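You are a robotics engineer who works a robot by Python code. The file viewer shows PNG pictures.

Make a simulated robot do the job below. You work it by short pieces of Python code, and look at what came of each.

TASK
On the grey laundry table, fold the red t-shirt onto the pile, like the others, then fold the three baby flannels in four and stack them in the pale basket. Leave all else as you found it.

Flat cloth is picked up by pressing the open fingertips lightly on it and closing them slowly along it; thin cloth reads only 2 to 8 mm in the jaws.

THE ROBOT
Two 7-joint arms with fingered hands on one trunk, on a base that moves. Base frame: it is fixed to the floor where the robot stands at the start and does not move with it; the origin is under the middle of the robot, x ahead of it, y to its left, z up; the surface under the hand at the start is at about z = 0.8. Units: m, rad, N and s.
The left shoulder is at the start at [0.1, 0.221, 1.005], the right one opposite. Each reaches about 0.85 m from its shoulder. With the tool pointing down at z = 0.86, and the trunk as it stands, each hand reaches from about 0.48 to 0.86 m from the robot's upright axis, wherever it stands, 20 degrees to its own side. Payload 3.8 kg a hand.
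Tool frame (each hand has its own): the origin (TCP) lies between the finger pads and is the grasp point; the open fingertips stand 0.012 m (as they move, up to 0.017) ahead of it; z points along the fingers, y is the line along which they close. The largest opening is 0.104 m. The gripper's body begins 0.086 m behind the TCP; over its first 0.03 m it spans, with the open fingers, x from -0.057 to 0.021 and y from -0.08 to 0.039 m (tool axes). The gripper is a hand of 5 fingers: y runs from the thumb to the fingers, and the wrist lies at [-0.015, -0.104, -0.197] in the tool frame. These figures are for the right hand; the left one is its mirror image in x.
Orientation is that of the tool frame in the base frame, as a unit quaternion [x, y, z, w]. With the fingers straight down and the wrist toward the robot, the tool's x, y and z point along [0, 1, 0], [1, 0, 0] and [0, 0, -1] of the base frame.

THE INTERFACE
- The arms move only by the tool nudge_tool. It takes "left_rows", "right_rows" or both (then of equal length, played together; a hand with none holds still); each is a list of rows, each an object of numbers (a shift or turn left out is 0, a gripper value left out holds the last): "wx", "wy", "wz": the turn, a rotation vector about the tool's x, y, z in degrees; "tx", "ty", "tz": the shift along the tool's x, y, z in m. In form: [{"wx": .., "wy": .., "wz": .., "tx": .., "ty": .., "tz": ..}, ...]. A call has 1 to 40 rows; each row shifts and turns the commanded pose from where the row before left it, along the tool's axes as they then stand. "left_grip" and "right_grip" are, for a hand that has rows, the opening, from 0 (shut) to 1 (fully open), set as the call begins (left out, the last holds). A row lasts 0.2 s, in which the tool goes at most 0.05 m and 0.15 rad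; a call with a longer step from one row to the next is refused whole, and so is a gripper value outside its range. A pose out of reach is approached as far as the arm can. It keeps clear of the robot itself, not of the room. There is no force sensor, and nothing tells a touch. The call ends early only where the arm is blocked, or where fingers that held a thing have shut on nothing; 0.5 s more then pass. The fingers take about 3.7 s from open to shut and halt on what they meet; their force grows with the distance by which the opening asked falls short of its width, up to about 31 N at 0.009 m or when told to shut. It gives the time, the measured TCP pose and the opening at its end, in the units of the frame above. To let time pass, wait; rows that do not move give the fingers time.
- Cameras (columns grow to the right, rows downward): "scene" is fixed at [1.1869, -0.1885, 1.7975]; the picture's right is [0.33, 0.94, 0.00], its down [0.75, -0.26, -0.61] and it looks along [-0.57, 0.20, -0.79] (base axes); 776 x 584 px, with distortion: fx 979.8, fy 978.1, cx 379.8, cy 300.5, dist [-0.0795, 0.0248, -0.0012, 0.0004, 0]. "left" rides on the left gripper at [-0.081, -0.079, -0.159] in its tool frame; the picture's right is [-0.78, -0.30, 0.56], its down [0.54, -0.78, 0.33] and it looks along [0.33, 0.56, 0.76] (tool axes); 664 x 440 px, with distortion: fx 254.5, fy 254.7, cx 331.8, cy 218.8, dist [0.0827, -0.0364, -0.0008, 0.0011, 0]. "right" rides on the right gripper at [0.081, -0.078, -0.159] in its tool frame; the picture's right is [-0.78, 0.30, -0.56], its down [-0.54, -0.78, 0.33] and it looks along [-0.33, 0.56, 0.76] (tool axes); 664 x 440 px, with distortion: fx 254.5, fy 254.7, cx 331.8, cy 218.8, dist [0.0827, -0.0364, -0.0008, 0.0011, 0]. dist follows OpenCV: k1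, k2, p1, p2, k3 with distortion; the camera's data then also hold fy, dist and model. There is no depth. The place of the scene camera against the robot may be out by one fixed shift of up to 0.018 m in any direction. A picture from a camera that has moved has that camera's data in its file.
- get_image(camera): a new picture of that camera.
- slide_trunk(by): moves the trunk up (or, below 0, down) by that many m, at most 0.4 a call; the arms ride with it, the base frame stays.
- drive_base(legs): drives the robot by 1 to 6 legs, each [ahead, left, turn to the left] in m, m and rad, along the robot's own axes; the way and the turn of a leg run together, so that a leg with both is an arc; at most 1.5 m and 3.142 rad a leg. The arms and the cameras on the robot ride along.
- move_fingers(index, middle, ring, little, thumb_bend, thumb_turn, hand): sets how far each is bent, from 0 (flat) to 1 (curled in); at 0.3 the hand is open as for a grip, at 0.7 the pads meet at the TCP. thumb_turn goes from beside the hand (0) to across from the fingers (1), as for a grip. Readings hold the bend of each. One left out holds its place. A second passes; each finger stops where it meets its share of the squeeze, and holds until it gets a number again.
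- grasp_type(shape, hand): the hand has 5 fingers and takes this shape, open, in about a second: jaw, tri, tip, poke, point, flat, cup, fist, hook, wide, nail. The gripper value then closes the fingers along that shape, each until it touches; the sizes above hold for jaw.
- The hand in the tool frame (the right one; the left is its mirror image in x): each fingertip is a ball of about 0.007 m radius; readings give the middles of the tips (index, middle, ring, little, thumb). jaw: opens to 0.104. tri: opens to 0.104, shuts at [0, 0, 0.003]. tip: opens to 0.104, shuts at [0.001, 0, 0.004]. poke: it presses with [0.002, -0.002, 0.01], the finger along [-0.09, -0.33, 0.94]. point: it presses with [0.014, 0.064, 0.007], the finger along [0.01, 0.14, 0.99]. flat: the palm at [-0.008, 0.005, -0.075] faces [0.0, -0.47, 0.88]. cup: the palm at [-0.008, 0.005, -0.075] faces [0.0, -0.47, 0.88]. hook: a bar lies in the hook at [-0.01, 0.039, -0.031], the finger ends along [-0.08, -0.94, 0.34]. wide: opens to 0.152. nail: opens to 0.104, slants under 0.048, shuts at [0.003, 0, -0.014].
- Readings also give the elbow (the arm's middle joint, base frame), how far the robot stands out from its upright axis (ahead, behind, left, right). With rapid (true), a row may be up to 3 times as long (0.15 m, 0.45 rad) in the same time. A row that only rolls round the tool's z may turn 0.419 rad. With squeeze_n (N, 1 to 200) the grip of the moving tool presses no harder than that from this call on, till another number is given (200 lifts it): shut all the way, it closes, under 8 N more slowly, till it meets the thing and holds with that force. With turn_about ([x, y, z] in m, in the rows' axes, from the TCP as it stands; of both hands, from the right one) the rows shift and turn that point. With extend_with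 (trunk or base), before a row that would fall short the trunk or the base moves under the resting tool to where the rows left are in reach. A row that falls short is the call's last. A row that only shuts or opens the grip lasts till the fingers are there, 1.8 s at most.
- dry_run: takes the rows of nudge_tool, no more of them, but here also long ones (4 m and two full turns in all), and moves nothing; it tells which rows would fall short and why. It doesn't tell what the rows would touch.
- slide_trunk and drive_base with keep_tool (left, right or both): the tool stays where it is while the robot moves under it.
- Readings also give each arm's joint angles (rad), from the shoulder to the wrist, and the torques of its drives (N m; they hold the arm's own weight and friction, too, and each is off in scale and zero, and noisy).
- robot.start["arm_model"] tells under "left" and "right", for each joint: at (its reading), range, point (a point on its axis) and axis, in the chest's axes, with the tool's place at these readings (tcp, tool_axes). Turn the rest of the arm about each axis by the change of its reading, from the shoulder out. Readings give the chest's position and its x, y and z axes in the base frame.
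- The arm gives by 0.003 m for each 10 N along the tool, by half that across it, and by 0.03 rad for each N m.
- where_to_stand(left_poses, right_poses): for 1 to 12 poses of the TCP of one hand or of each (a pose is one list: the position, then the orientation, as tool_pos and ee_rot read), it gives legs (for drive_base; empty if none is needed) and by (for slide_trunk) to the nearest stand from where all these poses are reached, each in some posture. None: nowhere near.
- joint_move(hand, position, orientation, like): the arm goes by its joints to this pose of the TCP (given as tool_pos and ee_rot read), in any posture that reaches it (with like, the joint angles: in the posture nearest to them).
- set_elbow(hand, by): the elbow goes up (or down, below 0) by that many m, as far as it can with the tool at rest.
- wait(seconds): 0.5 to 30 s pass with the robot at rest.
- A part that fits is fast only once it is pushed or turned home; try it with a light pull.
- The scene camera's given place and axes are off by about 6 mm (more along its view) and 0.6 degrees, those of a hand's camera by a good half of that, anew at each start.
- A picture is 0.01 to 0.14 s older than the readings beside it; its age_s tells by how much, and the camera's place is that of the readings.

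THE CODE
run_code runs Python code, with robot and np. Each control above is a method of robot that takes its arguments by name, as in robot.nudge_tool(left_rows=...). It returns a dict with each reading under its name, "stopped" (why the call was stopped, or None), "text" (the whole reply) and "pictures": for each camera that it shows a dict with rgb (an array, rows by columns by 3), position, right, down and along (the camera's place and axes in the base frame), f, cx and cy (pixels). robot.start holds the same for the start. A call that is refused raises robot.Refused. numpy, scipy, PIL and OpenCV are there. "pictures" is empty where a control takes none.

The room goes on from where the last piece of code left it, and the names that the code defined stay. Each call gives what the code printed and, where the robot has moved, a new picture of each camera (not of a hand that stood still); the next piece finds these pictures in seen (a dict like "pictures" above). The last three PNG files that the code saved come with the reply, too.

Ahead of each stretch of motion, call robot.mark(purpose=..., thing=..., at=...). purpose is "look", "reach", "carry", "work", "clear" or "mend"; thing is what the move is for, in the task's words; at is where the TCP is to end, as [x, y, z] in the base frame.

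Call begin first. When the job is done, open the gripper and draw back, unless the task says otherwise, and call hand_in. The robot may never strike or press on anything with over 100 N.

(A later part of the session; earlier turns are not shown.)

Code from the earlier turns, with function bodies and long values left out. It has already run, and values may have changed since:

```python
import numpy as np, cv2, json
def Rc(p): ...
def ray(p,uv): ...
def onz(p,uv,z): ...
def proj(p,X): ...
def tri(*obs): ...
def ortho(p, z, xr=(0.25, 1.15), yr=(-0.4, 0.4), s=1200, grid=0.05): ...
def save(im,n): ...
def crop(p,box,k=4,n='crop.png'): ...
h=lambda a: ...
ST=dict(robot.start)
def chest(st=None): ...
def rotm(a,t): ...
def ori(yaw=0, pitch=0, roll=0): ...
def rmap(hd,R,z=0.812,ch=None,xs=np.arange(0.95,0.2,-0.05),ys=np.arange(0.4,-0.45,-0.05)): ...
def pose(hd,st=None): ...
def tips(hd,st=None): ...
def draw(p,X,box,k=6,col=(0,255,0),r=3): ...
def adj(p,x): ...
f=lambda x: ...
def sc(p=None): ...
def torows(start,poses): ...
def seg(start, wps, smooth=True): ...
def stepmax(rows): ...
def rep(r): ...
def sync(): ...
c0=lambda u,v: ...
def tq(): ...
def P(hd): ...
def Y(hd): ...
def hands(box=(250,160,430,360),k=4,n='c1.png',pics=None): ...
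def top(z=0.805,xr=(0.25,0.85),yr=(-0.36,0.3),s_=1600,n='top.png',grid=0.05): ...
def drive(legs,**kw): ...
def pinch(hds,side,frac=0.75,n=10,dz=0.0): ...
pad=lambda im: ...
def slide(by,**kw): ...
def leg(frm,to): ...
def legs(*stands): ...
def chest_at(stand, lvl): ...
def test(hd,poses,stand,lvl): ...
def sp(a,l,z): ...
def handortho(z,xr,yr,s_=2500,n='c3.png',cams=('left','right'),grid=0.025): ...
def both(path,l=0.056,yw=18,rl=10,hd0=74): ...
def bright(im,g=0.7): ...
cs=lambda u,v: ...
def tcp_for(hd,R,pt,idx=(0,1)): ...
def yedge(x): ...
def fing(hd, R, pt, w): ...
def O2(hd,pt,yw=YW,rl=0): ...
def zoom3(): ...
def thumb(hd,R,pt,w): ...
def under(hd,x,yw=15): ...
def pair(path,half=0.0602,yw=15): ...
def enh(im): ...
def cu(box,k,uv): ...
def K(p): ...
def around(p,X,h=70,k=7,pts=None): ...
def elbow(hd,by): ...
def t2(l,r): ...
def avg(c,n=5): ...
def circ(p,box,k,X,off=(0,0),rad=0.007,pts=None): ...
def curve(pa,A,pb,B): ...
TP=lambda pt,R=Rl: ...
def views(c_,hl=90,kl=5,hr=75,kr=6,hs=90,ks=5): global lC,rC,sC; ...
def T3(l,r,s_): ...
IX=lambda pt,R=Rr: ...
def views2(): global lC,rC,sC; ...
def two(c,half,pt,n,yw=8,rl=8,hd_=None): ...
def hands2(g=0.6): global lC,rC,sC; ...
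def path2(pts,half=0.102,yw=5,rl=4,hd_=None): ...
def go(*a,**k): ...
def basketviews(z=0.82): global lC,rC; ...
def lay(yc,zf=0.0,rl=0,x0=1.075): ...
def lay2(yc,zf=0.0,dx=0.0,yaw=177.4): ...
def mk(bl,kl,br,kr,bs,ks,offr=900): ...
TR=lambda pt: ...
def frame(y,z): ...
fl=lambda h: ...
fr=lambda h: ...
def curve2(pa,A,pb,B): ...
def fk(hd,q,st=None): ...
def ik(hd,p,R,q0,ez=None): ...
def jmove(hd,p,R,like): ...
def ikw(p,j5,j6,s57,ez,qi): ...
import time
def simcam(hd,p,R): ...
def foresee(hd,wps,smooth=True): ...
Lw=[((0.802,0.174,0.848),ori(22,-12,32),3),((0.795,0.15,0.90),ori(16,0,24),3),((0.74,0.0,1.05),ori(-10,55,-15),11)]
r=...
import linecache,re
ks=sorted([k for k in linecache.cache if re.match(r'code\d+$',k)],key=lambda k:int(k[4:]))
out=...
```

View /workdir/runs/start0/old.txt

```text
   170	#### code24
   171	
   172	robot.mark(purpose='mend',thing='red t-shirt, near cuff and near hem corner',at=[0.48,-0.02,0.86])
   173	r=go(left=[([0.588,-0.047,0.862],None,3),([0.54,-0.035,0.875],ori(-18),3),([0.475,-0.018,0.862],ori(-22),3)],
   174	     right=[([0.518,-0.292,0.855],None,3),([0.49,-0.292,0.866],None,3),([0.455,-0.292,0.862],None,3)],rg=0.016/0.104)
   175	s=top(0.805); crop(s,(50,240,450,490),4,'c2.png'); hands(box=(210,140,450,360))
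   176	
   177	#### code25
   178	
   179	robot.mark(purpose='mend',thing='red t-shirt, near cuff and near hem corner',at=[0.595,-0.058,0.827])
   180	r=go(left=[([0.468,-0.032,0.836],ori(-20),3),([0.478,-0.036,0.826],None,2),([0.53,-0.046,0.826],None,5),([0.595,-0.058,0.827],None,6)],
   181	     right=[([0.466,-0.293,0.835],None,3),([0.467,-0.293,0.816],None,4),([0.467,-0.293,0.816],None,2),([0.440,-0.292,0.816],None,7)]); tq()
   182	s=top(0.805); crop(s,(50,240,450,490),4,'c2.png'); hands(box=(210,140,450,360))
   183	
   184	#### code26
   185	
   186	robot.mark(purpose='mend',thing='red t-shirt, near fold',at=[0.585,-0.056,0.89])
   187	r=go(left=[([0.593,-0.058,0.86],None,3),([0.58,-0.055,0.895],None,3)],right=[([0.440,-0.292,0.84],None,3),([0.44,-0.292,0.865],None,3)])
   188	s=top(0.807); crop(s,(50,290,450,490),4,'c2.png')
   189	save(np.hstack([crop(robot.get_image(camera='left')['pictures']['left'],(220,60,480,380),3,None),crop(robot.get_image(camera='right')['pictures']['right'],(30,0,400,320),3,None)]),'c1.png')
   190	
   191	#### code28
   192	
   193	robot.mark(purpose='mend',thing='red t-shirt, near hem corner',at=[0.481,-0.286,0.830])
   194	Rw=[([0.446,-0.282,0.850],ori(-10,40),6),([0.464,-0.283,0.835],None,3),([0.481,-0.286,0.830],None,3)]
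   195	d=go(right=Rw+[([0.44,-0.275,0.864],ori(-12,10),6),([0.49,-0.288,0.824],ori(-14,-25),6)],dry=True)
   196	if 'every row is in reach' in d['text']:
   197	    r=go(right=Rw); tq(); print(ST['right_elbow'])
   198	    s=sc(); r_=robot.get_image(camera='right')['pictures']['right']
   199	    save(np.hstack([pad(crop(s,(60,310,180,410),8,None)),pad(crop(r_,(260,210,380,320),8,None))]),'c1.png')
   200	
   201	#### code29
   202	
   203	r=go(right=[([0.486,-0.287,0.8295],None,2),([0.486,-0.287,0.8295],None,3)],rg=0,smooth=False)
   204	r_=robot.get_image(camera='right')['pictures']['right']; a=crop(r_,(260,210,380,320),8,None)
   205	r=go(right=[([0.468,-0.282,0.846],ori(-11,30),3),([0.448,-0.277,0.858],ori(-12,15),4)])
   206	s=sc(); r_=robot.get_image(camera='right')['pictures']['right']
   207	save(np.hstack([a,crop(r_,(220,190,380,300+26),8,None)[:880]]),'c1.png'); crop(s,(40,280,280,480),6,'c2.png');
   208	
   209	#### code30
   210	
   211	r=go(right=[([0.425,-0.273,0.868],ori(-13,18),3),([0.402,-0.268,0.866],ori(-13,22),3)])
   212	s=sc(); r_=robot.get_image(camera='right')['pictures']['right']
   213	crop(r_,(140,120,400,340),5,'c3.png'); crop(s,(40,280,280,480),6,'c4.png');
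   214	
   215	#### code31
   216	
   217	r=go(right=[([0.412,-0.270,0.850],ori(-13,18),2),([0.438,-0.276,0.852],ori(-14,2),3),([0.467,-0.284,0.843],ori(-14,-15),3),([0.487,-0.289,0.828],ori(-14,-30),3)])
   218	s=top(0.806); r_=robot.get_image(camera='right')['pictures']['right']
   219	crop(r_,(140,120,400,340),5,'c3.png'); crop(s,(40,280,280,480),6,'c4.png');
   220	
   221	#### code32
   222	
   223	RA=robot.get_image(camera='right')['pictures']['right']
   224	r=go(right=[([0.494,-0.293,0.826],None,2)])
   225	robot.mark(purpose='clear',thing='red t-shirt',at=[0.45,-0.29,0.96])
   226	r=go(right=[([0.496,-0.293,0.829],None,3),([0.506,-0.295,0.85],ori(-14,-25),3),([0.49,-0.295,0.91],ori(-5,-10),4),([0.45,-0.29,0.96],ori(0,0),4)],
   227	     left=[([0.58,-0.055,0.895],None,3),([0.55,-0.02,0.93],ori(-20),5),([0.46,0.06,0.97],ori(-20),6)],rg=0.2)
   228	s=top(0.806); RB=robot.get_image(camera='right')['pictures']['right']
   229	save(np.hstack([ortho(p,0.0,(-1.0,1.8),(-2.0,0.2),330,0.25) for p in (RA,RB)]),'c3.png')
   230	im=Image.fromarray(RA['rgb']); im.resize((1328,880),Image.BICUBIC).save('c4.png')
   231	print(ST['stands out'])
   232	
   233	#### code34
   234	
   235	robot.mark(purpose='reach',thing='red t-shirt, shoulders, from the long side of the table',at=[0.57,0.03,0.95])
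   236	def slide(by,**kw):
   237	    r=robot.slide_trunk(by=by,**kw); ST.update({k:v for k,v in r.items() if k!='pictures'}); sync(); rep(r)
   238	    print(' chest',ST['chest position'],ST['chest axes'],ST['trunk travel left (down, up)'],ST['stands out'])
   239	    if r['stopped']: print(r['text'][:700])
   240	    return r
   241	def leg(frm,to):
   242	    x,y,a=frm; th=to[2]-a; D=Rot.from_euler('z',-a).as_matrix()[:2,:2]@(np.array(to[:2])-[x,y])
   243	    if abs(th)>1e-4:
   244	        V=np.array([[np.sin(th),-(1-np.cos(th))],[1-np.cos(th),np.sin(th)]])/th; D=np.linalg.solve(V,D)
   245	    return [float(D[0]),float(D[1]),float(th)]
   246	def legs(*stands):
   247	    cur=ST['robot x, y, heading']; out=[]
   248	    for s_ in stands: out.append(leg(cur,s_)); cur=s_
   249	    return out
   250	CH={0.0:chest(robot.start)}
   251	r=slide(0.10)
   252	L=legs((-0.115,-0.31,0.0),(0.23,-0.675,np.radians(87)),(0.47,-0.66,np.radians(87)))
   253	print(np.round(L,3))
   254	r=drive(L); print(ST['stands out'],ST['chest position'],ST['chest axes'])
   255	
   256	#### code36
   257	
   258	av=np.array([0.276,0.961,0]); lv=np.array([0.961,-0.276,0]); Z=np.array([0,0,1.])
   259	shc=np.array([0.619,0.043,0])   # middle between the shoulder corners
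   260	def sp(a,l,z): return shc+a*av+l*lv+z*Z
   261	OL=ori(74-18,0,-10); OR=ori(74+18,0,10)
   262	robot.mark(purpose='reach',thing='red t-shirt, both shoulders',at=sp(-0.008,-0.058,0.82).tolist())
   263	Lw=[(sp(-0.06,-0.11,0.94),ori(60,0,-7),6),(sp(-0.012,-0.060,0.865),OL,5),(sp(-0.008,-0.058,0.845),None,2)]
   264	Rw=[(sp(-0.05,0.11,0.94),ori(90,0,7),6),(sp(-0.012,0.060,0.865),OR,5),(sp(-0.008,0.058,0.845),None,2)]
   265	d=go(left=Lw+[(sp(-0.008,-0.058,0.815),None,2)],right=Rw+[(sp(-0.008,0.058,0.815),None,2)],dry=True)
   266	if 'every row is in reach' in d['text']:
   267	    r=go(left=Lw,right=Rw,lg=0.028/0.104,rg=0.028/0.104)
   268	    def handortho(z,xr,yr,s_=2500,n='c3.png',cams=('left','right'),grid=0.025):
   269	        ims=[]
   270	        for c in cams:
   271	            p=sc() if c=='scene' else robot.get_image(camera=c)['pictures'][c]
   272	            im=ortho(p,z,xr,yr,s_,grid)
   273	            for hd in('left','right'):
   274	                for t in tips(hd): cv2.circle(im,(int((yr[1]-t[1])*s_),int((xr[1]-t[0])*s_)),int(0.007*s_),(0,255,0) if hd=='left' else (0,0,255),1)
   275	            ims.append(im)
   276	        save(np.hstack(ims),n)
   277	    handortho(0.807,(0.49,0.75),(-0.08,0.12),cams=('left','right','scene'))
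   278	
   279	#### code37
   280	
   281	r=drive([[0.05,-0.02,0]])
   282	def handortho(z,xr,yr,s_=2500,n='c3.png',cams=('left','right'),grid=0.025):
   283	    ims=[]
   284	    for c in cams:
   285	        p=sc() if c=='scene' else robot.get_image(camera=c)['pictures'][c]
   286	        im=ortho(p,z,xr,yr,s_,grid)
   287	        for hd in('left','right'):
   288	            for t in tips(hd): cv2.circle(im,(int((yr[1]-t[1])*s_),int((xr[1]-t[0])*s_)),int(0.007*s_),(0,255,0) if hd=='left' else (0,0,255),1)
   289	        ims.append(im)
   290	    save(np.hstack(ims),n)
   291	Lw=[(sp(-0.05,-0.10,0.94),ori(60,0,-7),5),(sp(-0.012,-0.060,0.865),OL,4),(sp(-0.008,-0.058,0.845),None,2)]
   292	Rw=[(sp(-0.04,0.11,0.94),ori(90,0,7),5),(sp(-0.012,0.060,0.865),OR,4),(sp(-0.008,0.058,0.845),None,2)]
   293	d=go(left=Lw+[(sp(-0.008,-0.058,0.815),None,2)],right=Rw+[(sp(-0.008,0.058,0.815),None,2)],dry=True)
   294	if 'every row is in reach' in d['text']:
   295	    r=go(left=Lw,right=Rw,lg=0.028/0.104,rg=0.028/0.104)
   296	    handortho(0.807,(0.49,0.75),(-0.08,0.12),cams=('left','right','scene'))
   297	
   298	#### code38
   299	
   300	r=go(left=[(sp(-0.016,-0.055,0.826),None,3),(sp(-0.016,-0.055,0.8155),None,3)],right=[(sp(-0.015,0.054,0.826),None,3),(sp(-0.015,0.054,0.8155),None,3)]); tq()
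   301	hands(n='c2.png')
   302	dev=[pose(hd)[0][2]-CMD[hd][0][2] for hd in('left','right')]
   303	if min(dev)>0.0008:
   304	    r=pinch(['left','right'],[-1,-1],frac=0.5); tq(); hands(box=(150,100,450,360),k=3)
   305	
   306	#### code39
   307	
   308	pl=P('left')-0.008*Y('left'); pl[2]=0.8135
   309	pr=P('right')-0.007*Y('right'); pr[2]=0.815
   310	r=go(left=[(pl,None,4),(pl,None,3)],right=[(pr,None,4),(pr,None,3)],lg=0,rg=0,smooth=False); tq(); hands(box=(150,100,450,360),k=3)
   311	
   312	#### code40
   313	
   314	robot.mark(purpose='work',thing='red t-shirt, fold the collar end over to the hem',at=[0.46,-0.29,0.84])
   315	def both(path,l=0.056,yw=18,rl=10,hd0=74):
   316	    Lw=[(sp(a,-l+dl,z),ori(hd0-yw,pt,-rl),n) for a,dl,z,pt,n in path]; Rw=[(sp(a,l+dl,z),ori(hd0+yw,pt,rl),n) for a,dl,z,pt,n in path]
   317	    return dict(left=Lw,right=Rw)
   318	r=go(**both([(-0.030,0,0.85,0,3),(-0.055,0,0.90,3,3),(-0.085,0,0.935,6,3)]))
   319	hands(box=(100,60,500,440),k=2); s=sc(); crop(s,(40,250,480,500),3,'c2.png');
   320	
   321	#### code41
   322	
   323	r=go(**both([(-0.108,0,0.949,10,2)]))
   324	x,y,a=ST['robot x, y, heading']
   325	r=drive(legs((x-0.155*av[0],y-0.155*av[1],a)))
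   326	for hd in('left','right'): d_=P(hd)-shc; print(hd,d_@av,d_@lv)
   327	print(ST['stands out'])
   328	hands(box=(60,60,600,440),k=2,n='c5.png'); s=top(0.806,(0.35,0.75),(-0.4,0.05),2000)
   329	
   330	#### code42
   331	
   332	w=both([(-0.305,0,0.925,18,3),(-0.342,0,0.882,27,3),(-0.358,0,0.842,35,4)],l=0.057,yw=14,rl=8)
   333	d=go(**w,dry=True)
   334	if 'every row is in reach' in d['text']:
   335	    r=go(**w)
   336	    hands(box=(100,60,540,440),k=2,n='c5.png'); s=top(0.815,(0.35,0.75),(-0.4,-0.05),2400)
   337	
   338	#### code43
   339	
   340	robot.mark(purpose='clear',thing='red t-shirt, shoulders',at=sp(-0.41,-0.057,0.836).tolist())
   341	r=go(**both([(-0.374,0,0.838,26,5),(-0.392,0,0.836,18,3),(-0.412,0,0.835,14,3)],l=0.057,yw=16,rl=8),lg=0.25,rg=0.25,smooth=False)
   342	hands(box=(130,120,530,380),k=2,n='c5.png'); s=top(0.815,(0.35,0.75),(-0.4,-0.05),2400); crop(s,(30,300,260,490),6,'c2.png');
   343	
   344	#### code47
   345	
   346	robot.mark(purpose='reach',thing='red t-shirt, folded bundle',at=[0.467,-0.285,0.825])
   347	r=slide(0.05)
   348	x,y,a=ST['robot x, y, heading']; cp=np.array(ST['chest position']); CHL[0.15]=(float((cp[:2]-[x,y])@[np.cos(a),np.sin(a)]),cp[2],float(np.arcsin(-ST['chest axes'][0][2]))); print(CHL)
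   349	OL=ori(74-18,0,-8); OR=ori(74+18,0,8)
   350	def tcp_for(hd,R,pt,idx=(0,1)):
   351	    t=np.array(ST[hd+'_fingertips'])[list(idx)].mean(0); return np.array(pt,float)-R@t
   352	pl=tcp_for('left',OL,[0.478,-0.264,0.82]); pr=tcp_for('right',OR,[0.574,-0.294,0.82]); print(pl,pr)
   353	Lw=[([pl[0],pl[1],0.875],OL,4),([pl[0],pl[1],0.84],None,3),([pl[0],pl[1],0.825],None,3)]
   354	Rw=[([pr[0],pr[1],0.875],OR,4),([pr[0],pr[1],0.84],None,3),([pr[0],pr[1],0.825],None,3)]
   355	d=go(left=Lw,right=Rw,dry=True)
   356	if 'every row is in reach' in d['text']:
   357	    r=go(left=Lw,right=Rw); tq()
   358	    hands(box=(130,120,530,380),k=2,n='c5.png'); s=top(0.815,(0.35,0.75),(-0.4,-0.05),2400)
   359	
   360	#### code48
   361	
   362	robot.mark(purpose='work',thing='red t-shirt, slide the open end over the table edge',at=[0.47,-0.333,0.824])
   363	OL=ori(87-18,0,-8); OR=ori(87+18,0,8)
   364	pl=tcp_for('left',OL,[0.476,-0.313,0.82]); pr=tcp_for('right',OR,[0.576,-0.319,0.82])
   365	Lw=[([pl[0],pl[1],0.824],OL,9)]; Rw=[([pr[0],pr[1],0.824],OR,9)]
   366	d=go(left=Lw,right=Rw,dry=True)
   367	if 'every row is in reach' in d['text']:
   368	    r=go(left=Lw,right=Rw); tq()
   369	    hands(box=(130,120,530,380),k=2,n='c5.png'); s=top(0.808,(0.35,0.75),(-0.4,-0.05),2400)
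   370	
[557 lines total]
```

View /workdir/runs/start0/old.txt

```text
   370	
   371	#### code49
   372	
   373	def yedge(x): return -0.317-0.0455*(x-0.25)
   374	def fing(hd,R,pt,w):  # TCP that puts the fingers' tip middle at pt, for opening w
   375	    return np.array(pt,float)-R@np.array([0,w/2+0.007,0.0035])
   376	PT=55; YW=22
   377	def O2(hd,pt,yw=YW,rl=0): sg=1 if hd=='right' else -1; return ori(87.4+sg*yw,pt,sg*rl)
   378	W={}
   379	for hd,x in(('left',0.468),('right',0.577)):
   380	    ye=yedge(x); Rf=O2(hd,PT)
   381	    end=np.array([x,ye-0.0035,0.810])-Rf@np.array([0,0,0.003])
   382	    fp=end+Rf@np.array([0,0.042,0.0035])
   383	    W[hd]=[(fing(hd,O2(hd,5,19,6),[fp[0],ye+0.016,0.836],0.04),O2(hd,5,19,6),3),
   384	           (fing(hd,O2(hd,20,20,4),[fp[0],ye+0.019,0.843],0.068),O2(hd,20,20,4),4),
   385	           (fing(hd,O2(hd,38,21,2),fp,0.07),O2(hd,38,21,2),3),(end,Rf,3)]
   386	    print(hd,end.round(3),fp.round(3),(end+Rf@np.array([0,-0.042,0.003])).round(3))
   387	d=go(**W,dry=True)
   388	if 'every row is in reach' in d['text']:
   389	    r=go(left=[(P('left')+[0,-0.009,0],None,2)],right=[(P('right')+[0,-0.004,0],None,2)])
   390	    robot.mark(purpose='reach',thing='red t-shirt, all layers of the open end',at=W['left'][-1][0].tolist())
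   391	    r=go(**W,lg=0.07/0.104,rg=0.07/0.104); tq()
   392	    hands(box=(130,100,530,400),k=2,n='c5.png'); s=top(0.808,(0.35,0.75),(-0.42,-0.1),2400)
   393	
   394	#### code51
   395	
   396	pl,pr=P('left'),P('right')
   397	r=go(left=[(pl+[0.002,0.003,-0.002],O2('left',55,19),4),(pl+[-0.009,0.001,0],O2('left',55,17),5),(pl+[-0.009,0.001,0],None,4)],
   398	     right=[(pr+[-0.001,0.004,-0.003],O2('right',55,19),4),(pr+[0.011,0.001,0],O2('right',55,17),5),(pr+[0.011,0.001,0],None,4)],lg=0,rg=0,smooth=False); tq()
   399	def zoom3():
   400	    l_=robot.get_image(camera='left')['pictures']['left']; r_=robot.get_image(camera='right')['pictures']['right']
   401	    save(np.hstack([bright(crop(l_,(270,130,550,370),3,None),0.6),bright(crop(r_,(120,130,400,370),3,None),0.6)]),'c1.png')
   402	zoom3(); s=top(0.812,(0.35,0.75),(-0.42,-0.1),2400)
   403	
   404	#### code53
   405	
   406	robot.mark(purpose='mend',thing='red t-shirt, all layers of the open end',at=[0.586,-0.34,0.809])
   407	def thumb(hd,R,pt,w): return np.array(pt,float)-R@np.array([0,-w/2-0.007,0.003])
   408	def under(hd,x,yw=15):
   409	    ye=yedge(x); R55=O2(hd,55,yw+1); R68=O2(hd,67,yw)
   410	    sg=1 if hd=='right' else -1
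   411	    return [(fing(hd,R55,[x-sg*0.003,ye+0.003,0.838],0.04),R55,6),(fing(hd,R55,[x-sg*0.005,ye+0.005,0.845],0.082),R55,7),
   412	            (thumb(hd,R68,[x,ye-0.032,0.747],0.085),R68,3),(thumb(hd,R68,[x,ye-0.011,0.749],0.085),R68,3)],(thumb(hd,R68,[x,ye-0.010,0.800],0.004),R68,12)
   413	w,wr_end=under('right',0.586)
   414	d=go(right=w+[wr_end],dry=True)
   415	if 'every row is in reach' in d['text']:
   416	    r=go(right=w,rg=0.085/0.104); print(tips('right'))
   417	    l_=robot.get_image(camera='left')['pictures']['left']; r_=robot.get_image(camera='right')['pictures']['right']
   418	    save(np.hstack([bright(crop(l_,(270,100,580,370),3,None),0.6),bright(crop(r_,(100,100,410,370),3,None),0.6)]),'c1.png')
   419	
   420	#### code54
   421	
   422	wl,wl_end=under('left',0.461)
   423	pr=P('right')
   424	Lw=wl+[(wl[-1][0]+[0,0,-0.021],None,3)]
   425	Rw=[(pr+[0,0,-0.021],None,3)]
   426	d=go(left=Lw,right=Rw,dry=True)
   427	if 'every row is in reach' in d['text']:
   428	    r=go(left=Lw,right=Rw,lg=0.085/0.104); tq()
   429	    zoom3()
   430	
   431	#### code55
   432	
   433	pl,pr=P('left'),P('right')
   434	r=go(left=[(pl+[0.0006,0.014,-0.0005],None,4),(pl+[0.0006,0.014,0.012],None,2),(wl[-1][0]+[0,0.001,0.002],None,3)],
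   435	     right=[(pr+[0.0007,0.017,-0.002],None,4),(pr+[0.0007,0.017,0.012],None,2),(w[-1][0]+[0,0.001,0.002],None,3)],smooth=False)
   436	l_=robot.get_image(camera='left')['pictures']['left']; r_=robot.get_image(camera='right')['pictures']['right']
   437	save(np.hstack([bright(crop(l_,(270,100,580,370),3,None),0.6),bright(crop(r_,(100,100,410,370),3,None),0.6)]),'c1.png')
   438	s=top(0.808,(0.35,0.75),(-0.42,-0.1),2400); print(tips('left')[4],tips('right')[4])
   439	
   440	#### code57
   441	
   442	robot.mark(purpose='mend',thing='red t-shirt, folded bundle',at=[0.468,-0.30,0.85])
   443	pl,pr=P('left'),P('right')
   444	r=go(left=[(pl+[0,0,-0.0255],None,3),(pl+[0.001,0.018,-0.026],None,4)],right=[(pr+[0,0,-0.026],None,3),(pr+[0.001,0.028,-0.0265],None,4)],smooth=False); tq()
   445	W={}
   446	for hd,x in(('left',0.466),('right',0.580)):
   447	    ye=yedge(x)
   448	    W[hd]=[(P(hd)+[0,-0.004,0.022],None,2),(thumb(hd,O2(hd,58,17),[x,ye-0.05,0.77],0.078),O2(hd,58,17),3),(thumb(hd,O2(hd,33,18,4),[x,ye-0.052,0.825],0.06),O2(hd,33,18,4),4),
   449	           (thumb(hd,O2(hd,5,18,8),[x,ye-0.005,0.862],0.052),O2(hd,5,18,8),5)]
   450	d=go(**W,dry=True)
   451	if 'every row is in reach' in d['text']:
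   452	    r=go(**W,lg=0.5,rg=0.5)
   453	    handortho(0.815,(0.40,0.65),(-0.38,-0.15),cams=('left','right','scene'))
   454	
   455	#### code58
   456	
   457	robot.mark(purpose='reach',thing='red t-shirt, all layers of the open end',at=[0.466,-0.31,0.775])
   458	W={}
   459	for hd,x in(('left',0.464),('right',0.584)):
   460	    ye=yedge(x); R7=O2(hd,70,15)
   461	    W[hd]=[(thumb(hd,O2(hd,28,18,4),[x,ye-0.062,0.835],0.07),O2(hd,28,18,4),4),(thumb(hd,O2(hd,56,17),[x,ye-0.062,0.772],0.085),O2(hd,56,17),4),
   462	           (thumb(hd,R7,[x,ye-0.02,0.748],0.085),R7,3),(thumb(hd,R7,[x,ye+0.006,0.742],0.085),R7,2),(thumb(hd,R7,[x,ye+0.007,0.7235],0.085),R7,3)]
   463	d=go(**W,dry=True)
   464	if 'every row is in reach' in d['text']:
   465	    r=go(**W,lg=0.085/0.104,rg=0.085/0.104); tq()
   466	    def zoom4(n='c1.png'):
   467	        global l_,r_
   468	        l_=robot.get_image(camera='left')['pictures']['left']; r_=robot.get_image(camera='right')['pictures']['right']
   469	        save(np.hstack([bright(crop(l_,(270,80,580,350),3,None),0.6),bright(crop(r_,(100,80,410,350),3,None),0.6)]),n)
   470	    zoom4()
   471	
   472	#### code60
   473	
   474	W={}
   475	for hd,x in(('left',0.464),('right',0.584)):
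   476	    ye=yedge(x); R7=O2(hd,70,15); p=P(hd); dz=0 if hd=='left' else -0.001
   477	    W[hd]=[(p+[-0.0008,-0.0175,dz],None,4),(p+[-0.0008,-0.0175,0.012],None,2),(thumb(hd,R7,[x,ye-0.0095,0.764],0.085),R7,3)]
   478	r=go(**W,smooth=False); print(tips('left')[4],tips('right')[4]); zoom4(); s=top(0.806,(0.35,0.75),(-0.42,-0.1),2400)
   479	
   480	#### code61
   481	
   482	W={}
   483	for hd,x in(('left',0.464),('right',0.584)):
   484	    ye=yedge(x); R7=O2(hd,70,15)
   485	    W[hd]=[(thumb(hd,R7,[x,ye-0.0085,0.801],0.03),R7,10),(thumb(hd,R7,[x,ye-0.0085,0.801],0.03),R7,1)]
   486	r=go(**W,lg=0.03/0.104,rg=0.03/0.104,smooth=False); print(tips('left')[4],tips('right')[4])
   487	l_=robot.get_image(camera='left')['pictures']['left']; r_=robot.get_image(camera='right')['pictures']['right']
   488	save(np.hstack([bright(crop(l_,(290,225,400,325),7,None),0.5),bright(crop(l_,(460,130,570,230),7,None),0.5)]),'c1.png')
   489	save(np.hstack([bright(crop(r_,(110,130,220,230),7,None),0.5),bright(crop(r_,(270,235,380,335),7,None),0.5)]),'c2.png')
   490	
   491	#### code62
   492	
   493	W={}
   494	for hd,x in(('left',0.464),('right',0.584)):
   495	    ye=yedge(x); R7=O2(hd,70,15)
   496	    W[hd]=[(thumb(hd,R7,[x,ye-0.007,0.806],0.002),R7,5),(thumb(hd,R7,[x,ye-0.007,0.806],0.002),R7,2)]
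   497	r=go(**W,lg=0,rg=0,smooth=False)
   498	robot.mark(purpose='carry',thing='red t-shirt, onto the pile',at=[0.83,-0.235,0.86])
   499	pl,pr=P('left'),P('right')
   500	r=go(left=[(pl+[0,0.004,0.025],O2('left',64,15),2),(pl+[0.001,0.018,0.06],O2('left',58,15),3)],right=[(pr+[0,0.004,0.025],O2('right',64,15),2),(pr+[0.001,0.018,0.06],O2('right',58,15),3)])
   501	l_=robot.get_image(camera='left')['pictures']['left']; r_=robot.get_image(camera='right')['pictures']['right']
   502	save(np.hstack([bright(crop(l_,(270,100,580,370),3,None),0.6),bright(crop(r_,(100,100,410,370),3,None),0.6)]),'c1.png')
   503	
   504	#### code63
   505	
   506	pl,pr=P('left'),P('right')
   507	Lw=[([0.466,-0.285,0.925],O2('left',54,15),3),([0.467,-0.24,0.975],O2('left',50,15),3),([0.468,-0.205,1.035],O2('left',48,15),4)]
   508	Rw=[([0.586,-0.291,0.925],O2('right',54,15),3),([0.587,-0.246,0.975],O2('right',50,15),3),([0.588,-0.211,1.035],O2('right',48,15),4)]
   509	d=go(left=Lw,right=Rw,dry=True)
   510	if 'every row is in reach' in d['text']:
   511	    r=go(left=Lw,right=Rw); s=sc(); crop(s,(0,150,330,500),3,'c2.png')
   512	    r=drive(legs((0.83,-0.715,1.53)))
   513	    l_=robot.get_image(camera='left')['pictures']['left']; r_=robot.get_image(camera='right')['pictures']['right']
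   514	    save(np.hstack([bright(crop(l_,(200,100,664,440),2,None),0.7),bright(crop(r_,(0,100,464,440),2,None),0.7)]),'c1.png')
   515	
   516	#### code65
   517	
   518	def pair(path,half=0.0602,yw=15):
   519	    Lw=[];Rw=[]
   520	    for x,y,z,hd_,pt,n in path:
   521	        u=np.array([np.sin(np.radians(hd_)),-np.cos(np.radians(hd_)),0]); c=np.array([x,y,z])
   522	        Lw.append((c-half*u,ori(hd_-yw,pt),n)); Rw.append((c+half*u,ori(hd_+yw,pt),n))
   523	    return dict(left=Lw,right=Rw)
   524	w=pair([(0.906,-0.12,1.005,88,48,4),(0.908,-0.117,0.98,88,48,3),(0.902,-0.16,0.945,86,50,4)])
   525	d=go(**w,dry=True)
   526	if 'every row is in reach' in d['text']:
   527	    r=go(**w)
   528	    l_=robot.get_image(camera='left')['pictures']['left']; r_=robot.get_image(camera='right')['pictures']['right']
   529	    save(np.hstack([ortho(p,0.836,(0.75,1.03),(-0.3,0.0),2500,0.025) for p in (l_,r_)]),'c4.png')
   530	
   531	#### code66
   532	
   533	w=pair([(0.895,-0.20,0.903,84.5,53,3),(0.890,-0.222,0.868,83.5,56,3),(0.889,-0.228,0.852,83,58,2)])
   534	d=go(**w,dry=True)
   535	if 'every row is in reach' in d['text']:
   536	    r=go(**w); tq()
   537	    zoom4(); s=sc(); crop(s,(200,500,450,584),5,'c2.png'); print(onz(s,[(372,562)],0.855))
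   538	
   539	#### code67
   540	
   541	robot.mark(purpose='clear',thing='red t-shirt',at=[0.80,-0.24,1.0])
   542	W={}
   543	for hd in('left','right'):
   544	    p=P(hd)+[0,0,0.007]+0.014*Y(hd); back=np.array([-0.09,-0.996,0])+(np.array([-0.1,0,0]) if hd=='left' else np.array([0.1,0,0]))
   545	    W[hd]=[(p,None,5),(p+0.03*back+[0,0,0.001],None,3),(p+0.07*back+[0,0,0.002],None,3)]
   546	d=go(**W,dry=True,smooth=False)
   547	if 'every row is in reach' in d['text']:
   548	    r=go(**W,lg=0.028/0.104,rg=0.028/0.104,smooth=False)
   549	    zoom4()
   550	    Lw=[([0.80,-0.275,0.93],ori(75,45),3),([0.74,-0.2,1.02],ori(80,15),6),([0.69,-0.13,1.05],ori(85,0),4)]
   551	    Rw=[([0.965,-0.29,0.93],ori(98,45),3),([0.985,-0.22,1.02],ori(92,15),6),([1.0,-0.16,1.05],ori(88,0),4)]
   552	    d=go(left=Lw,right=Rw,dry=True)
   553	    if 'every row is in reach' in d['text']:
   554	        r=go(left=Lw,right=Rw)
   555	        l_=robot.get_image(camera='left')['pictures']['left']; r_=robot.get_image(camera='right')['pictures']['right']
   556	        save(np.hstack([ortho(p,0.85,(0.75,1.03),(-0.33,0.0),2500,0.025) for p in (l_,r_)]),'c4.png')
[557 lines total]
```

```python
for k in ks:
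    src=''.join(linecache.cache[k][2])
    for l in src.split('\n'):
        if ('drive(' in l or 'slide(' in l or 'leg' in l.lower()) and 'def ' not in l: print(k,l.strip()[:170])
import json
print(open('/workdir/runs/start0/pics/658_scene.json').read()[:600])
rC=avg('right',2)
for z in(0.25,0.3,0.35,0.4): print(z,onz(rC,[(207,402),(332,327),(222,440)],z).round(3).tolist())
print(ST['stands out'],robot.start['stands out'])
```

```text
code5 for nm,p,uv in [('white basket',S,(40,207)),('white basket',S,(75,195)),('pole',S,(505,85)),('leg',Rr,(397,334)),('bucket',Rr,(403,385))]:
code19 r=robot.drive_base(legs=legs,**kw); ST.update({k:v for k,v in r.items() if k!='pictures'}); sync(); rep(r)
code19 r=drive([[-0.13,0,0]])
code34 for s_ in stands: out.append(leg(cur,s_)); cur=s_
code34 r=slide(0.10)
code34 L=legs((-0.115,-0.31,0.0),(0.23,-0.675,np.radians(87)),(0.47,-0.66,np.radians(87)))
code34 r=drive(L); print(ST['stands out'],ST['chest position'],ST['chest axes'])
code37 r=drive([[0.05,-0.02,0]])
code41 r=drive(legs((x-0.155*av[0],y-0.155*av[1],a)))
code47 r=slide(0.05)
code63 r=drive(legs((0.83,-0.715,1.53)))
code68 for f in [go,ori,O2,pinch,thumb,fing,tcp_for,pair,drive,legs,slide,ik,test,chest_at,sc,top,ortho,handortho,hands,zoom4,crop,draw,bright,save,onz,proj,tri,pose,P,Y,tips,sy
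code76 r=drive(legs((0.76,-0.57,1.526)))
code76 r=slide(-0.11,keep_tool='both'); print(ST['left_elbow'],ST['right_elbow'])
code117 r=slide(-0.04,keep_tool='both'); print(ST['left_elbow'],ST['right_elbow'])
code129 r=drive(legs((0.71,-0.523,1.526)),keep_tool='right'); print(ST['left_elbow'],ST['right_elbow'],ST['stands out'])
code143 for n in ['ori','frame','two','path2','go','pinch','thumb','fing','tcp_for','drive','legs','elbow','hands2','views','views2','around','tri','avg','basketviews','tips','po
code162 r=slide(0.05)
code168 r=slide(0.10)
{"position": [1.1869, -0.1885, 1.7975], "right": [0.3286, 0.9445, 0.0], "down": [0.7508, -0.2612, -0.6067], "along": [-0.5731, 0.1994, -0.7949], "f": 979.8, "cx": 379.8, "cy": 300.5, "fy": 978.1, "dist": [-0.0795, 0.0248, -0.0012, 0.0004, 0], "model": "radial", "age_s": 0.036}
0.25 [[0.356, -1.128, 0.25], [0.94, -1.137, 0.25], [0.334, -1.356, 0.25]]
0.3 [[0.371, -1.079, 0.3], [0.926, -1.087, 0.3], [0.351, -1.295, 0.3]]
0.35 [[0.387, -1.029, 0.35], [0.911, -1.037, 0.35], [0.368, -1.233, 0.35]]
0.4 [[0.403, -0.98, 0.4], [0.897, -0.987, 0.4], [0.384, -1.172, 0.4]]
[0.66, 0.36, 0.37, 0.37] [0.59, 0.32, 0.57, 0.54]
at 358 s; pictures: none, as the robot has not moved
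```

```python
lC=avg('left',5); rC=avg('right',5)
a=bright(crop(lC,(350,100,470,270),7,None),0.65); b=bright(crop(rC,(450,0,664,140),6,None),0.65)
b=np.rot90(b,1); print(a.shape,b.shape)
H=max(a.shape[0],b.shape[0]); pad_=lambda im:np.pad(im,((0,H-im.shape[0]),(0,0),(0,0)))
save(np.hstack([pad_(a),pad_(b)]),'c2.png')
print('cuff low',tri((lC,(426,250)),(rC,(483,85))),'dark corner',tri((lC,(450,228)),(rC,(488,120))),'seam',tri((lC,(434,188)),(rC,(553,110))))
q=ST['right_joint angles']; print(fk('right',q)[2].round(3))
```

```text
(1190, 840, 3) (1284, 840, 3)
cuff low (array([ 1.0847, -0.1859,  0.9288]), [0.0058, 0.0058]) dark corner (array([ 1.0499, -0.2341,  0.959 ]), [0.0032, 0.0032]) seam (array([ 1.0252, -0.2275,  1.0467]), [0.0019, 0.0019])
[[ 0.863 -0.489  1.176]
 [ 0.932 -0.492  1.176]
 [ 0.972 -0.415  1.193]
 [ 1.037 -0.225  1.239]
 [ 0.93  -0.212  1.258]
 [ 0.711 -0.243  1.279]
 [ 0.721 -0.249  1.225]]
at 358 s; pictures: c2.png
```

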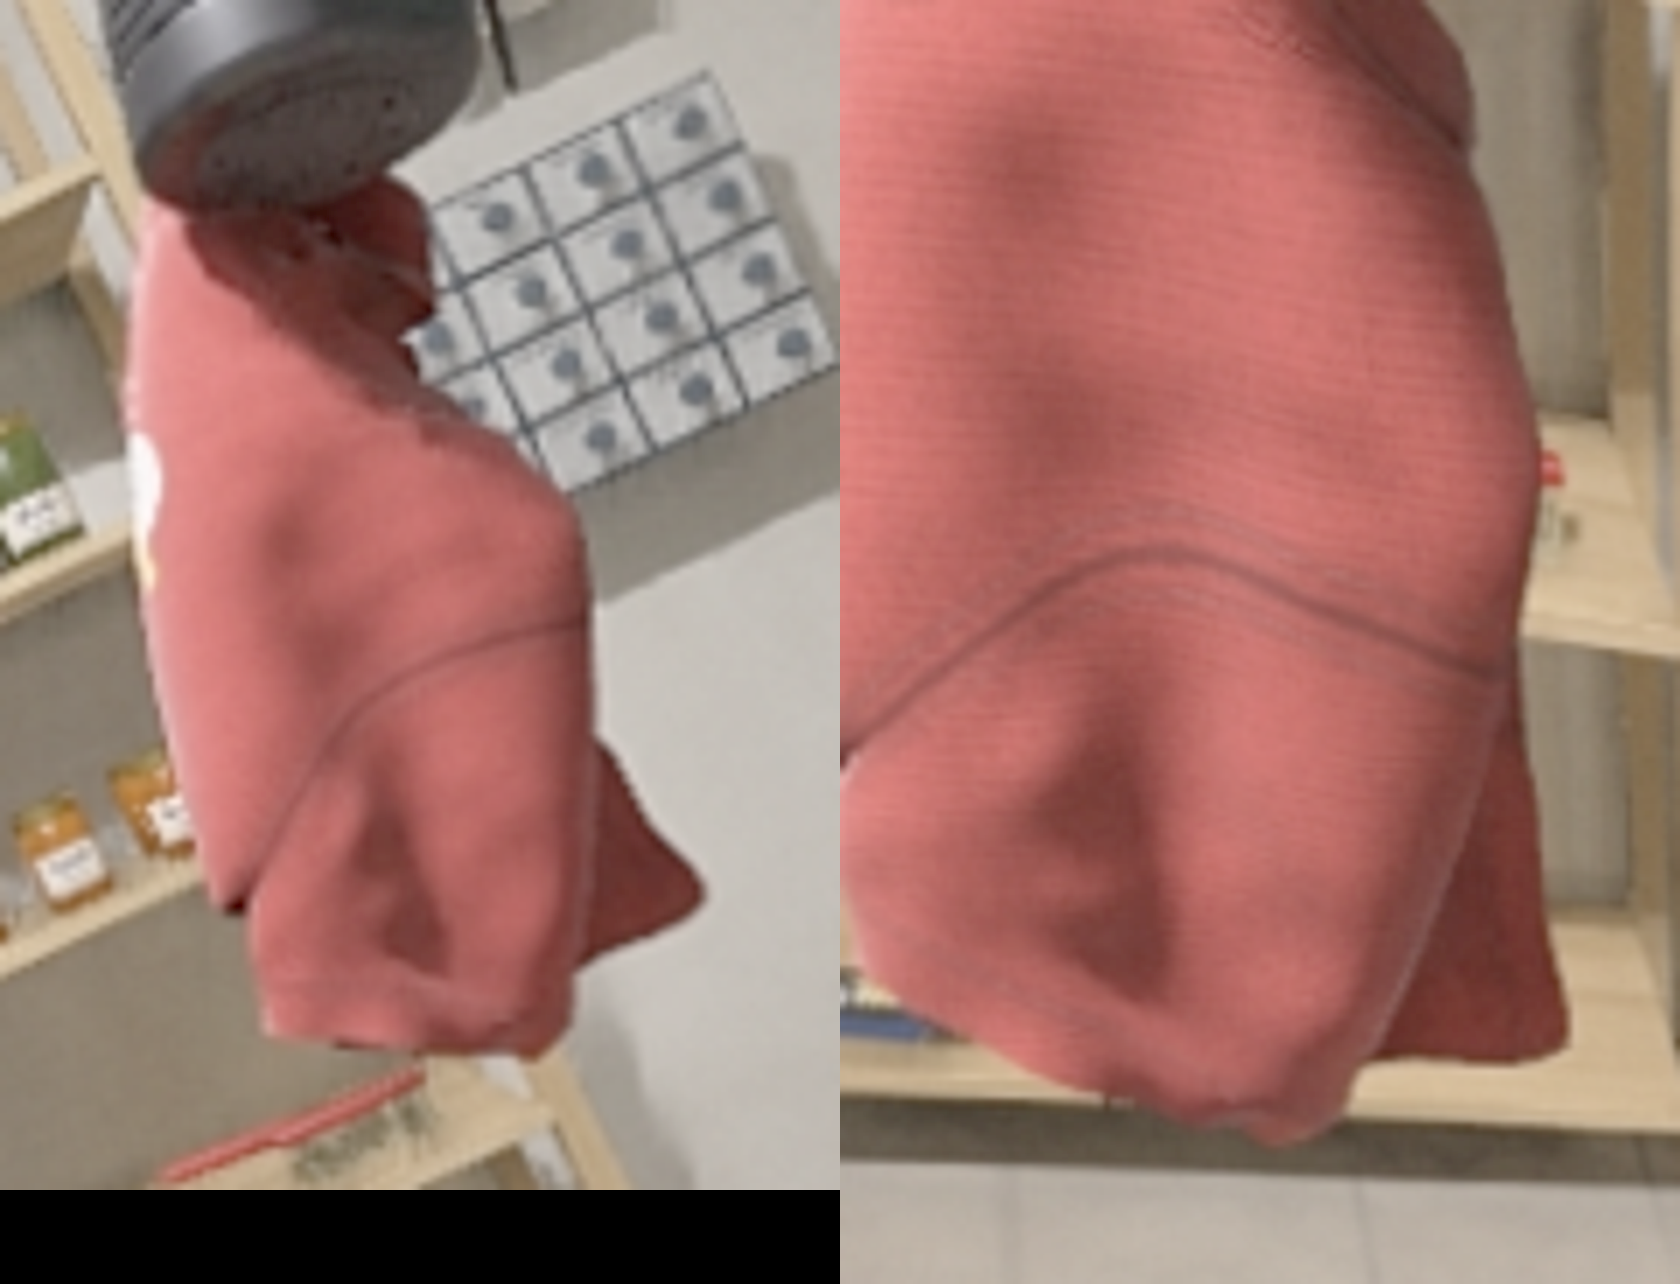

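```python
def caps(hd,q):
    p,R,J=fk(hd,q); sg=1 if hd=='right' else -1
    L=[(J[1],J[3],0.06),(J[3],J[5],0.05),(J[5],p+R@[-0.015*sg,0.0,-0.07],0.055),(p+R@[-0.015*sg,0.02,-0.07],p+R@[-0.015*sg,0.0,0],0.04),(J[6],p+R@[0.081*sg,-0.078,-0.159],0.025)]
    return [(a+(b-a)*t,r_) for a,b,r_ in L for t in np.linspace(0,1,7)]
def clear(ql,qr):
    A=caps('left',ql); B=caps('right',qr); a=np.array([x for x,_ in A]); b=np.array([x for x,_ in B])
    return (np.linalg.norm(a[:,None]-b[None],axis=2)-np.array([r for _,r in A])[:,None]-np.array([r for _,r in B])[None]).min()
q0=np.array(ST['right_joint angles']); ql=np.array(ST['left_joint angles'])
for q1 in ([1.85,0.15,-1.15,0.75,1.6,-1.2,1.4],[1.9,0.1,-1.0,0.9,1.7,-1.3,1.5]):
    q1=np.array(q1); print(q1)
    for s_ in np.linspace(0,1,7):
        q=q0+(q1-q0)*s_; p,R,J=fk('right',q); d=J[5]-J[3]; print(p.round(2),'elbow',J[3].round(2),'wrist',J[5].round(2),'hd',round(np.degrees(np.arctan2(d[1],d[0]))),'clear',clear(ql,q).round(3))
RH=frame([0,1,0],[1,0,-0.15]); 
for p in((0.60,-0.13,1.02),(0.88,-0.16,1.03)):
    q,e=ik('left',np.array(p),RH,np.array([1.2,0.7,-0.9,1.8,1.5,-0.8,-1.5]),1.05); print(p,q.round(2),round(e,3),fk('left',q)[2][[3,5]].round(2).tolist())
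```

```text
[ 1.85  0.15 -1.15  0.75  1.6  -1.2   1.4 ]
[ 0.72 -0.28  1.06] elbow [ 1.04 -0.22  1.24] wrist [ 0.71 -0.24  1.28] hd -177 clear 0.171
[ 0.66 -0.21  1.09] elbow [ 1.02 -0.22  1.24] wrist [ 0.71 -0.18  1.31] hd 173 clear 0.129
[ 0.62 -0.14  1.13] elbow [ 1.01 -0.22  1.24] wrist [ 0.71 -0.12  1.34] hd 163 clear 0.074
[ 0.61 -0.06  1.17] elbow [ 1.   -0.21  1.24] wrist [ 0.73 -0.07  1.36] hd 152 clear 0.037
[0.61 0.01 1.2 ] elbow [ 0.99 -0.21  1.24] wrist [ 0.76 -0.02  1.37] hd 140 clear 0.033
[0.63 0.09 1.23] elbow [ 0.97 -0.21  1.24] wrist [0.79 0.03 1.37] hd 128 clear 0.041
[0.67 0.16 1.23] elbow [ 0.96 -0.21  1.24] wrist [0.83 0.07 1.37] hd 116 clear 0.074
[ 1.9  0.1 -1.   0.9  1.7 -1.3  1.5]
[ 0.72 -0.28  1.06] elbow [ 1.04 -0.22  1.24] wrist [ 0.71 -0.24  1.28] hd -177 clear 0.171
[ 0.66 -0.23  1.1 ] elbow [ 1.02 -0.22  1.24] wrist [ 0.7  -0.2   1.32] hd 176 clear 0.127
[ 0.62 -0.17  1.15] elbow [ 1.01 -0.22  1.25] wrist [ 0.7  -0.15  1.35] hd 168 clear 0.105
[ 0.59 -0.12  1.2 ] elbow [ 0.99 -0.21  1.25] wrist [ 0.71 -0.11  1.39] hd 159 clear 0.092
[ 0.58 -0.06  1.25] elbow [ 0.98 -0.21  1.25] wrist [ 0.73 -0.07  1.41] hd 149 clear 0.1
[0.58 0.   1.29] elbow [ 0.96 -0.21  1.25] wrist [ 0.75 -0.03  1.43] hd 139 clear 0.121
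[0.59 0.06 1.32] elbow [ 0.95 -0.21  1.26] wrist [0.78 0.01 1.43] hd 127 clear 0.137
(0.6, -0.13, 1.02) [-0.49  1.07  0.22  2.37  2.14 -0.31  0.3 ] 0.0 [[0.23, -0.51, 1.05], [0.4, -0.23, 1.03]]
(0.88, -0.16, 1.03) [ 1.16  0.62 -1.6   2.28  2.8   0.8  -0.25] 0.0 [[0.35, -0.25, 1.05], [0.68, -0.26, 1.04]]
at 358 s; pictures: none, as the robot has not moved
```

```python
q1=np.array([1.90,0.36,-1.12,0.60,1.7,-1.35,1.4]); cl=[]
for s_ in np.linspace(0,1,9):
    q=q0+(q1-q0)*s_; p,R,J=fk('right',q); d=J[5]-J[3]; cl.append(clear(ql,q)); print(p.round(2),'elbow',J[3].round(2),'wrist',J[5].round(2),'hd',round(np.degrees(np.arctan2(d[1],d[0]))),'clear',cl[-1].round(3))
pL,RL,J=fk('right',q1); print(RL.round(2))
if min(cl)>0.04:
    robot.mark(purpose='mend',thing='red t-shirt',at=[float(v) for v in pL])
    r=jmove('right',pL,RL,q1); time.sleep(2)
    lC=avg('left',3); save(bright(crop(lC,(330,80,500,290),6,None),0.65),'c2.png')
```

```text
[ 0.72 -0.28  1.06] elbow [ 1.04 -0.22  1.24] wrist [ 0.71 -0.24  1.28] hd -177 clear 0.171
[ 0.68 -0.22  1.09] elbow [ 1.04 -0.22  1.24] wrist [ 0.71 -0.19  1.31] hd 173 clear 0.138
[ 0.66 -0.16  1.12] elbow [ 1.03 -0.22  1.24] wrist [ 0.73 -0.13  1.34] hd 163 clear 0.09
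[ 0.66 -0.09  1.16] elbow [ 1.03 -0.22  1.24] wrist [ 0.76 -0.08  1.36] hd 153 clear 0.056
[ 0.67 -0.03  1.19] elbow [ 1.03 -0.22  1.24] wrist [ 0.79 -0.04  1.38] hd 142 clear 0.034
[0.7  0.04 1.22] elbow [ 1.03 -0.22  1.25] wrist [0.84 0.   1.39] hd 130 clear 0.034
[0.74 0.09 1.24] elbow [ 1.03 -0.22  1.25] wrist [0.89 0.04 1.4 ] hd 118 clear 0.065
[0.79 0.14 1.26] elbow [ 1.02 -0.22  1.25] wrist [0.94 0.06 1.4 ] hd 106 clear 0.113
[0.85 0.18 1.26] elbow [ 1.02 -0.22  1.25] wrist [1.   0.08 1.39] hd 94 clear 0.166
[[-0.18  0.35 -0.92]
 [ 0.72  0.68  0.12]
 [ 0.67 -0.64 -0.37]]
at 358 s; pictures: none, as the robot has not moved
```

```python
q1=np.array([1.95,0.36,-0.98,0.62,1.6,-1.25,1.4])
cl=[clear(ql,q0+(q1-q0)*s_) for s_ in np.linspace(0,1,15)]; pL,RL,J=fk('right',q1); print(min(cl),pL,J[3],J[5])
if min(cl)>0.04:
    robot.mark(purpose='mend',thing='red t-shirt',at=[float(v) for v in pL])
    r=jmove('right',pL,RL,q1); time.sleep(2)
    lC=avg('left',3); save(bright(crop(lC,(330,80,500,290),6,None),0.65),'c2.png')
```

```text
0.06722375970236424 [0.85545034 0.18744501 1.34572107] [ 1.02339724 -0.22799185  1.26720374] [1.00592608 0.05162754 1.44026901]
t 361.1 stopped None base [0.7079, -0.5239, 1.532]
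  left [ 7.4100e-01 -3.0000e-04  1.0509e+00] dev mm [0. 0. 0.] deg [0. 0. 0.] w 0.0474 [0.52, 0.52, 0.52, 0.52, 0.52, 1.0]
  right [0.8554 0.1871 1.3458] dev mm [0. 0. 0.] deg [0. 0. 0.] w 0.0345 [0.57, 0.57, 0.57, 0.57, 0.57, 1.0]
[1.955, 0.365, -1.002, 0.623, 1.62, -1.246, 1.401] [1.024, -0.229, 1.2689]
at 363 s; pictures: scene, right, c2.png
```

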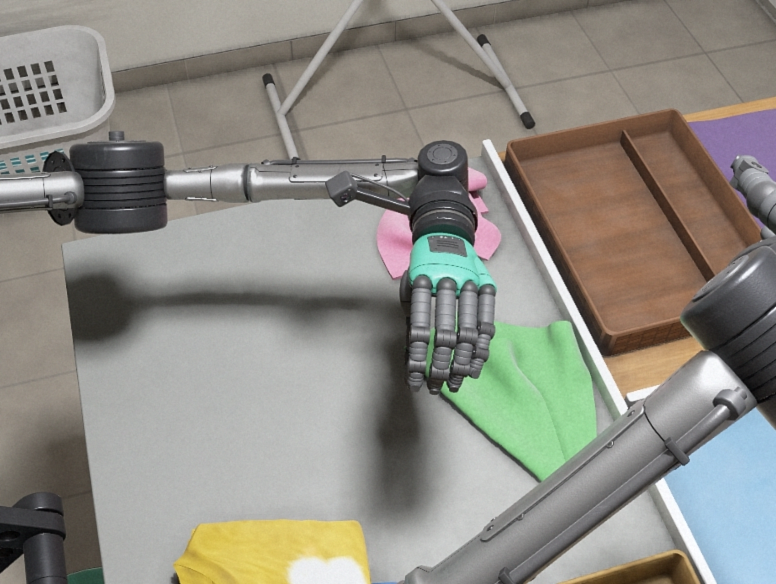

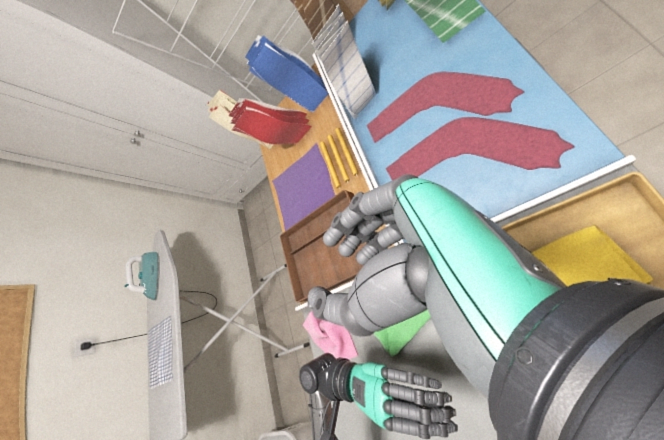

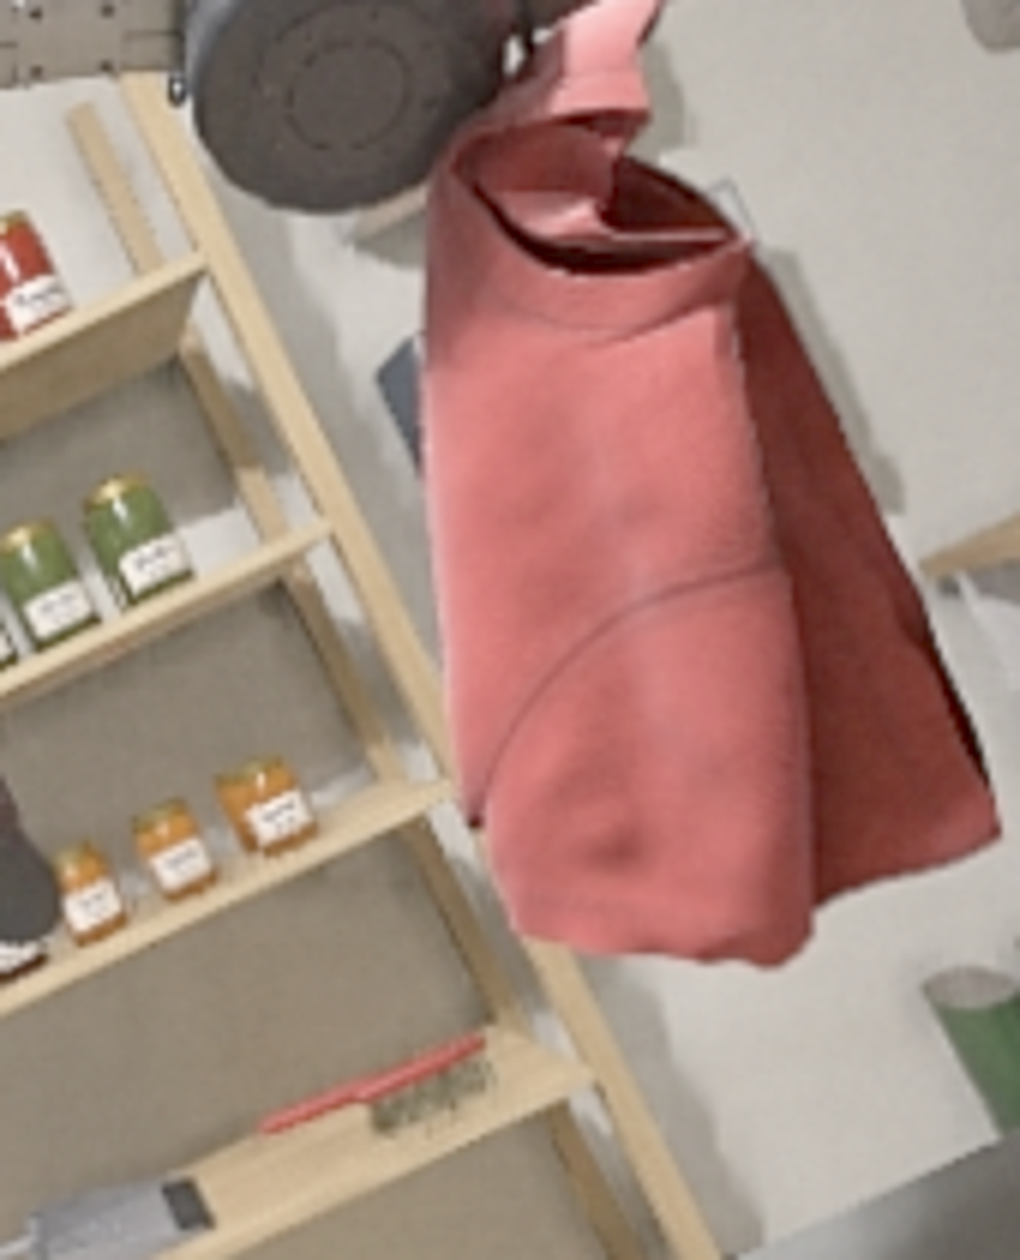

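```python
lS1=lC
save(bright(crop(lC,(340,20,520,200),7,None),0.6),'c2.png'); save(lC['rgb'],'c1.png')
J=fk('right',ST['right_joint angles'])[2]; print(proj(lC,J).round(0).tolist()); print(np.round(lC['position'],3))
uvs={'neck':(330+738/6,80+245/6),'shoulder':(330+785/6,80+572/6),'cuff':(330+810/6,80+920/6),'pit':(330+478/6,80+822/6),'hem':(330+998/6,80+832/6)}
o=np.array(lC['position'])
for k,uv in uvs.items():
    d=ray(lC,uv)[0]; print(k,[ (o+d*(x-o[0])/d[0]).round(3).tolist() for x in(0.96,1.0,1.04)])
```

```text
[[629.0, -7.0], [584.0, 26.0], [516.0, 48.0], [386.0, 79.0], [327.0, 81.0], [199.0, 47.0], [177.0, 60.0]]
[ 0.549 -0.006  1.086]
neck [[0.96, -0.268, 1.138], [1.0, -0.294, 1.143], [1.04, -0.319, 1.148]]
shoulder [[0.96, -0.243, 1.053], [1.0, -0.266, 1.05], [1.04, -0.289, 1.046]]
cuff [[0.96, -0.208, 0.965], [1.0, -0.228, 0.954], [1.04, -0.247, 0.942]]
pit [[0.96, -0.139, 1.028], [1.0, -0.152, 1.022], [1.04, -0.165, 1.017]]
hem [[0.96, -0.264, 0.965], [1.0, -0.289, 0.953], [1.04, -0.314, 0.941]]
at 363 s; pictures: c2.png, c1.png
```

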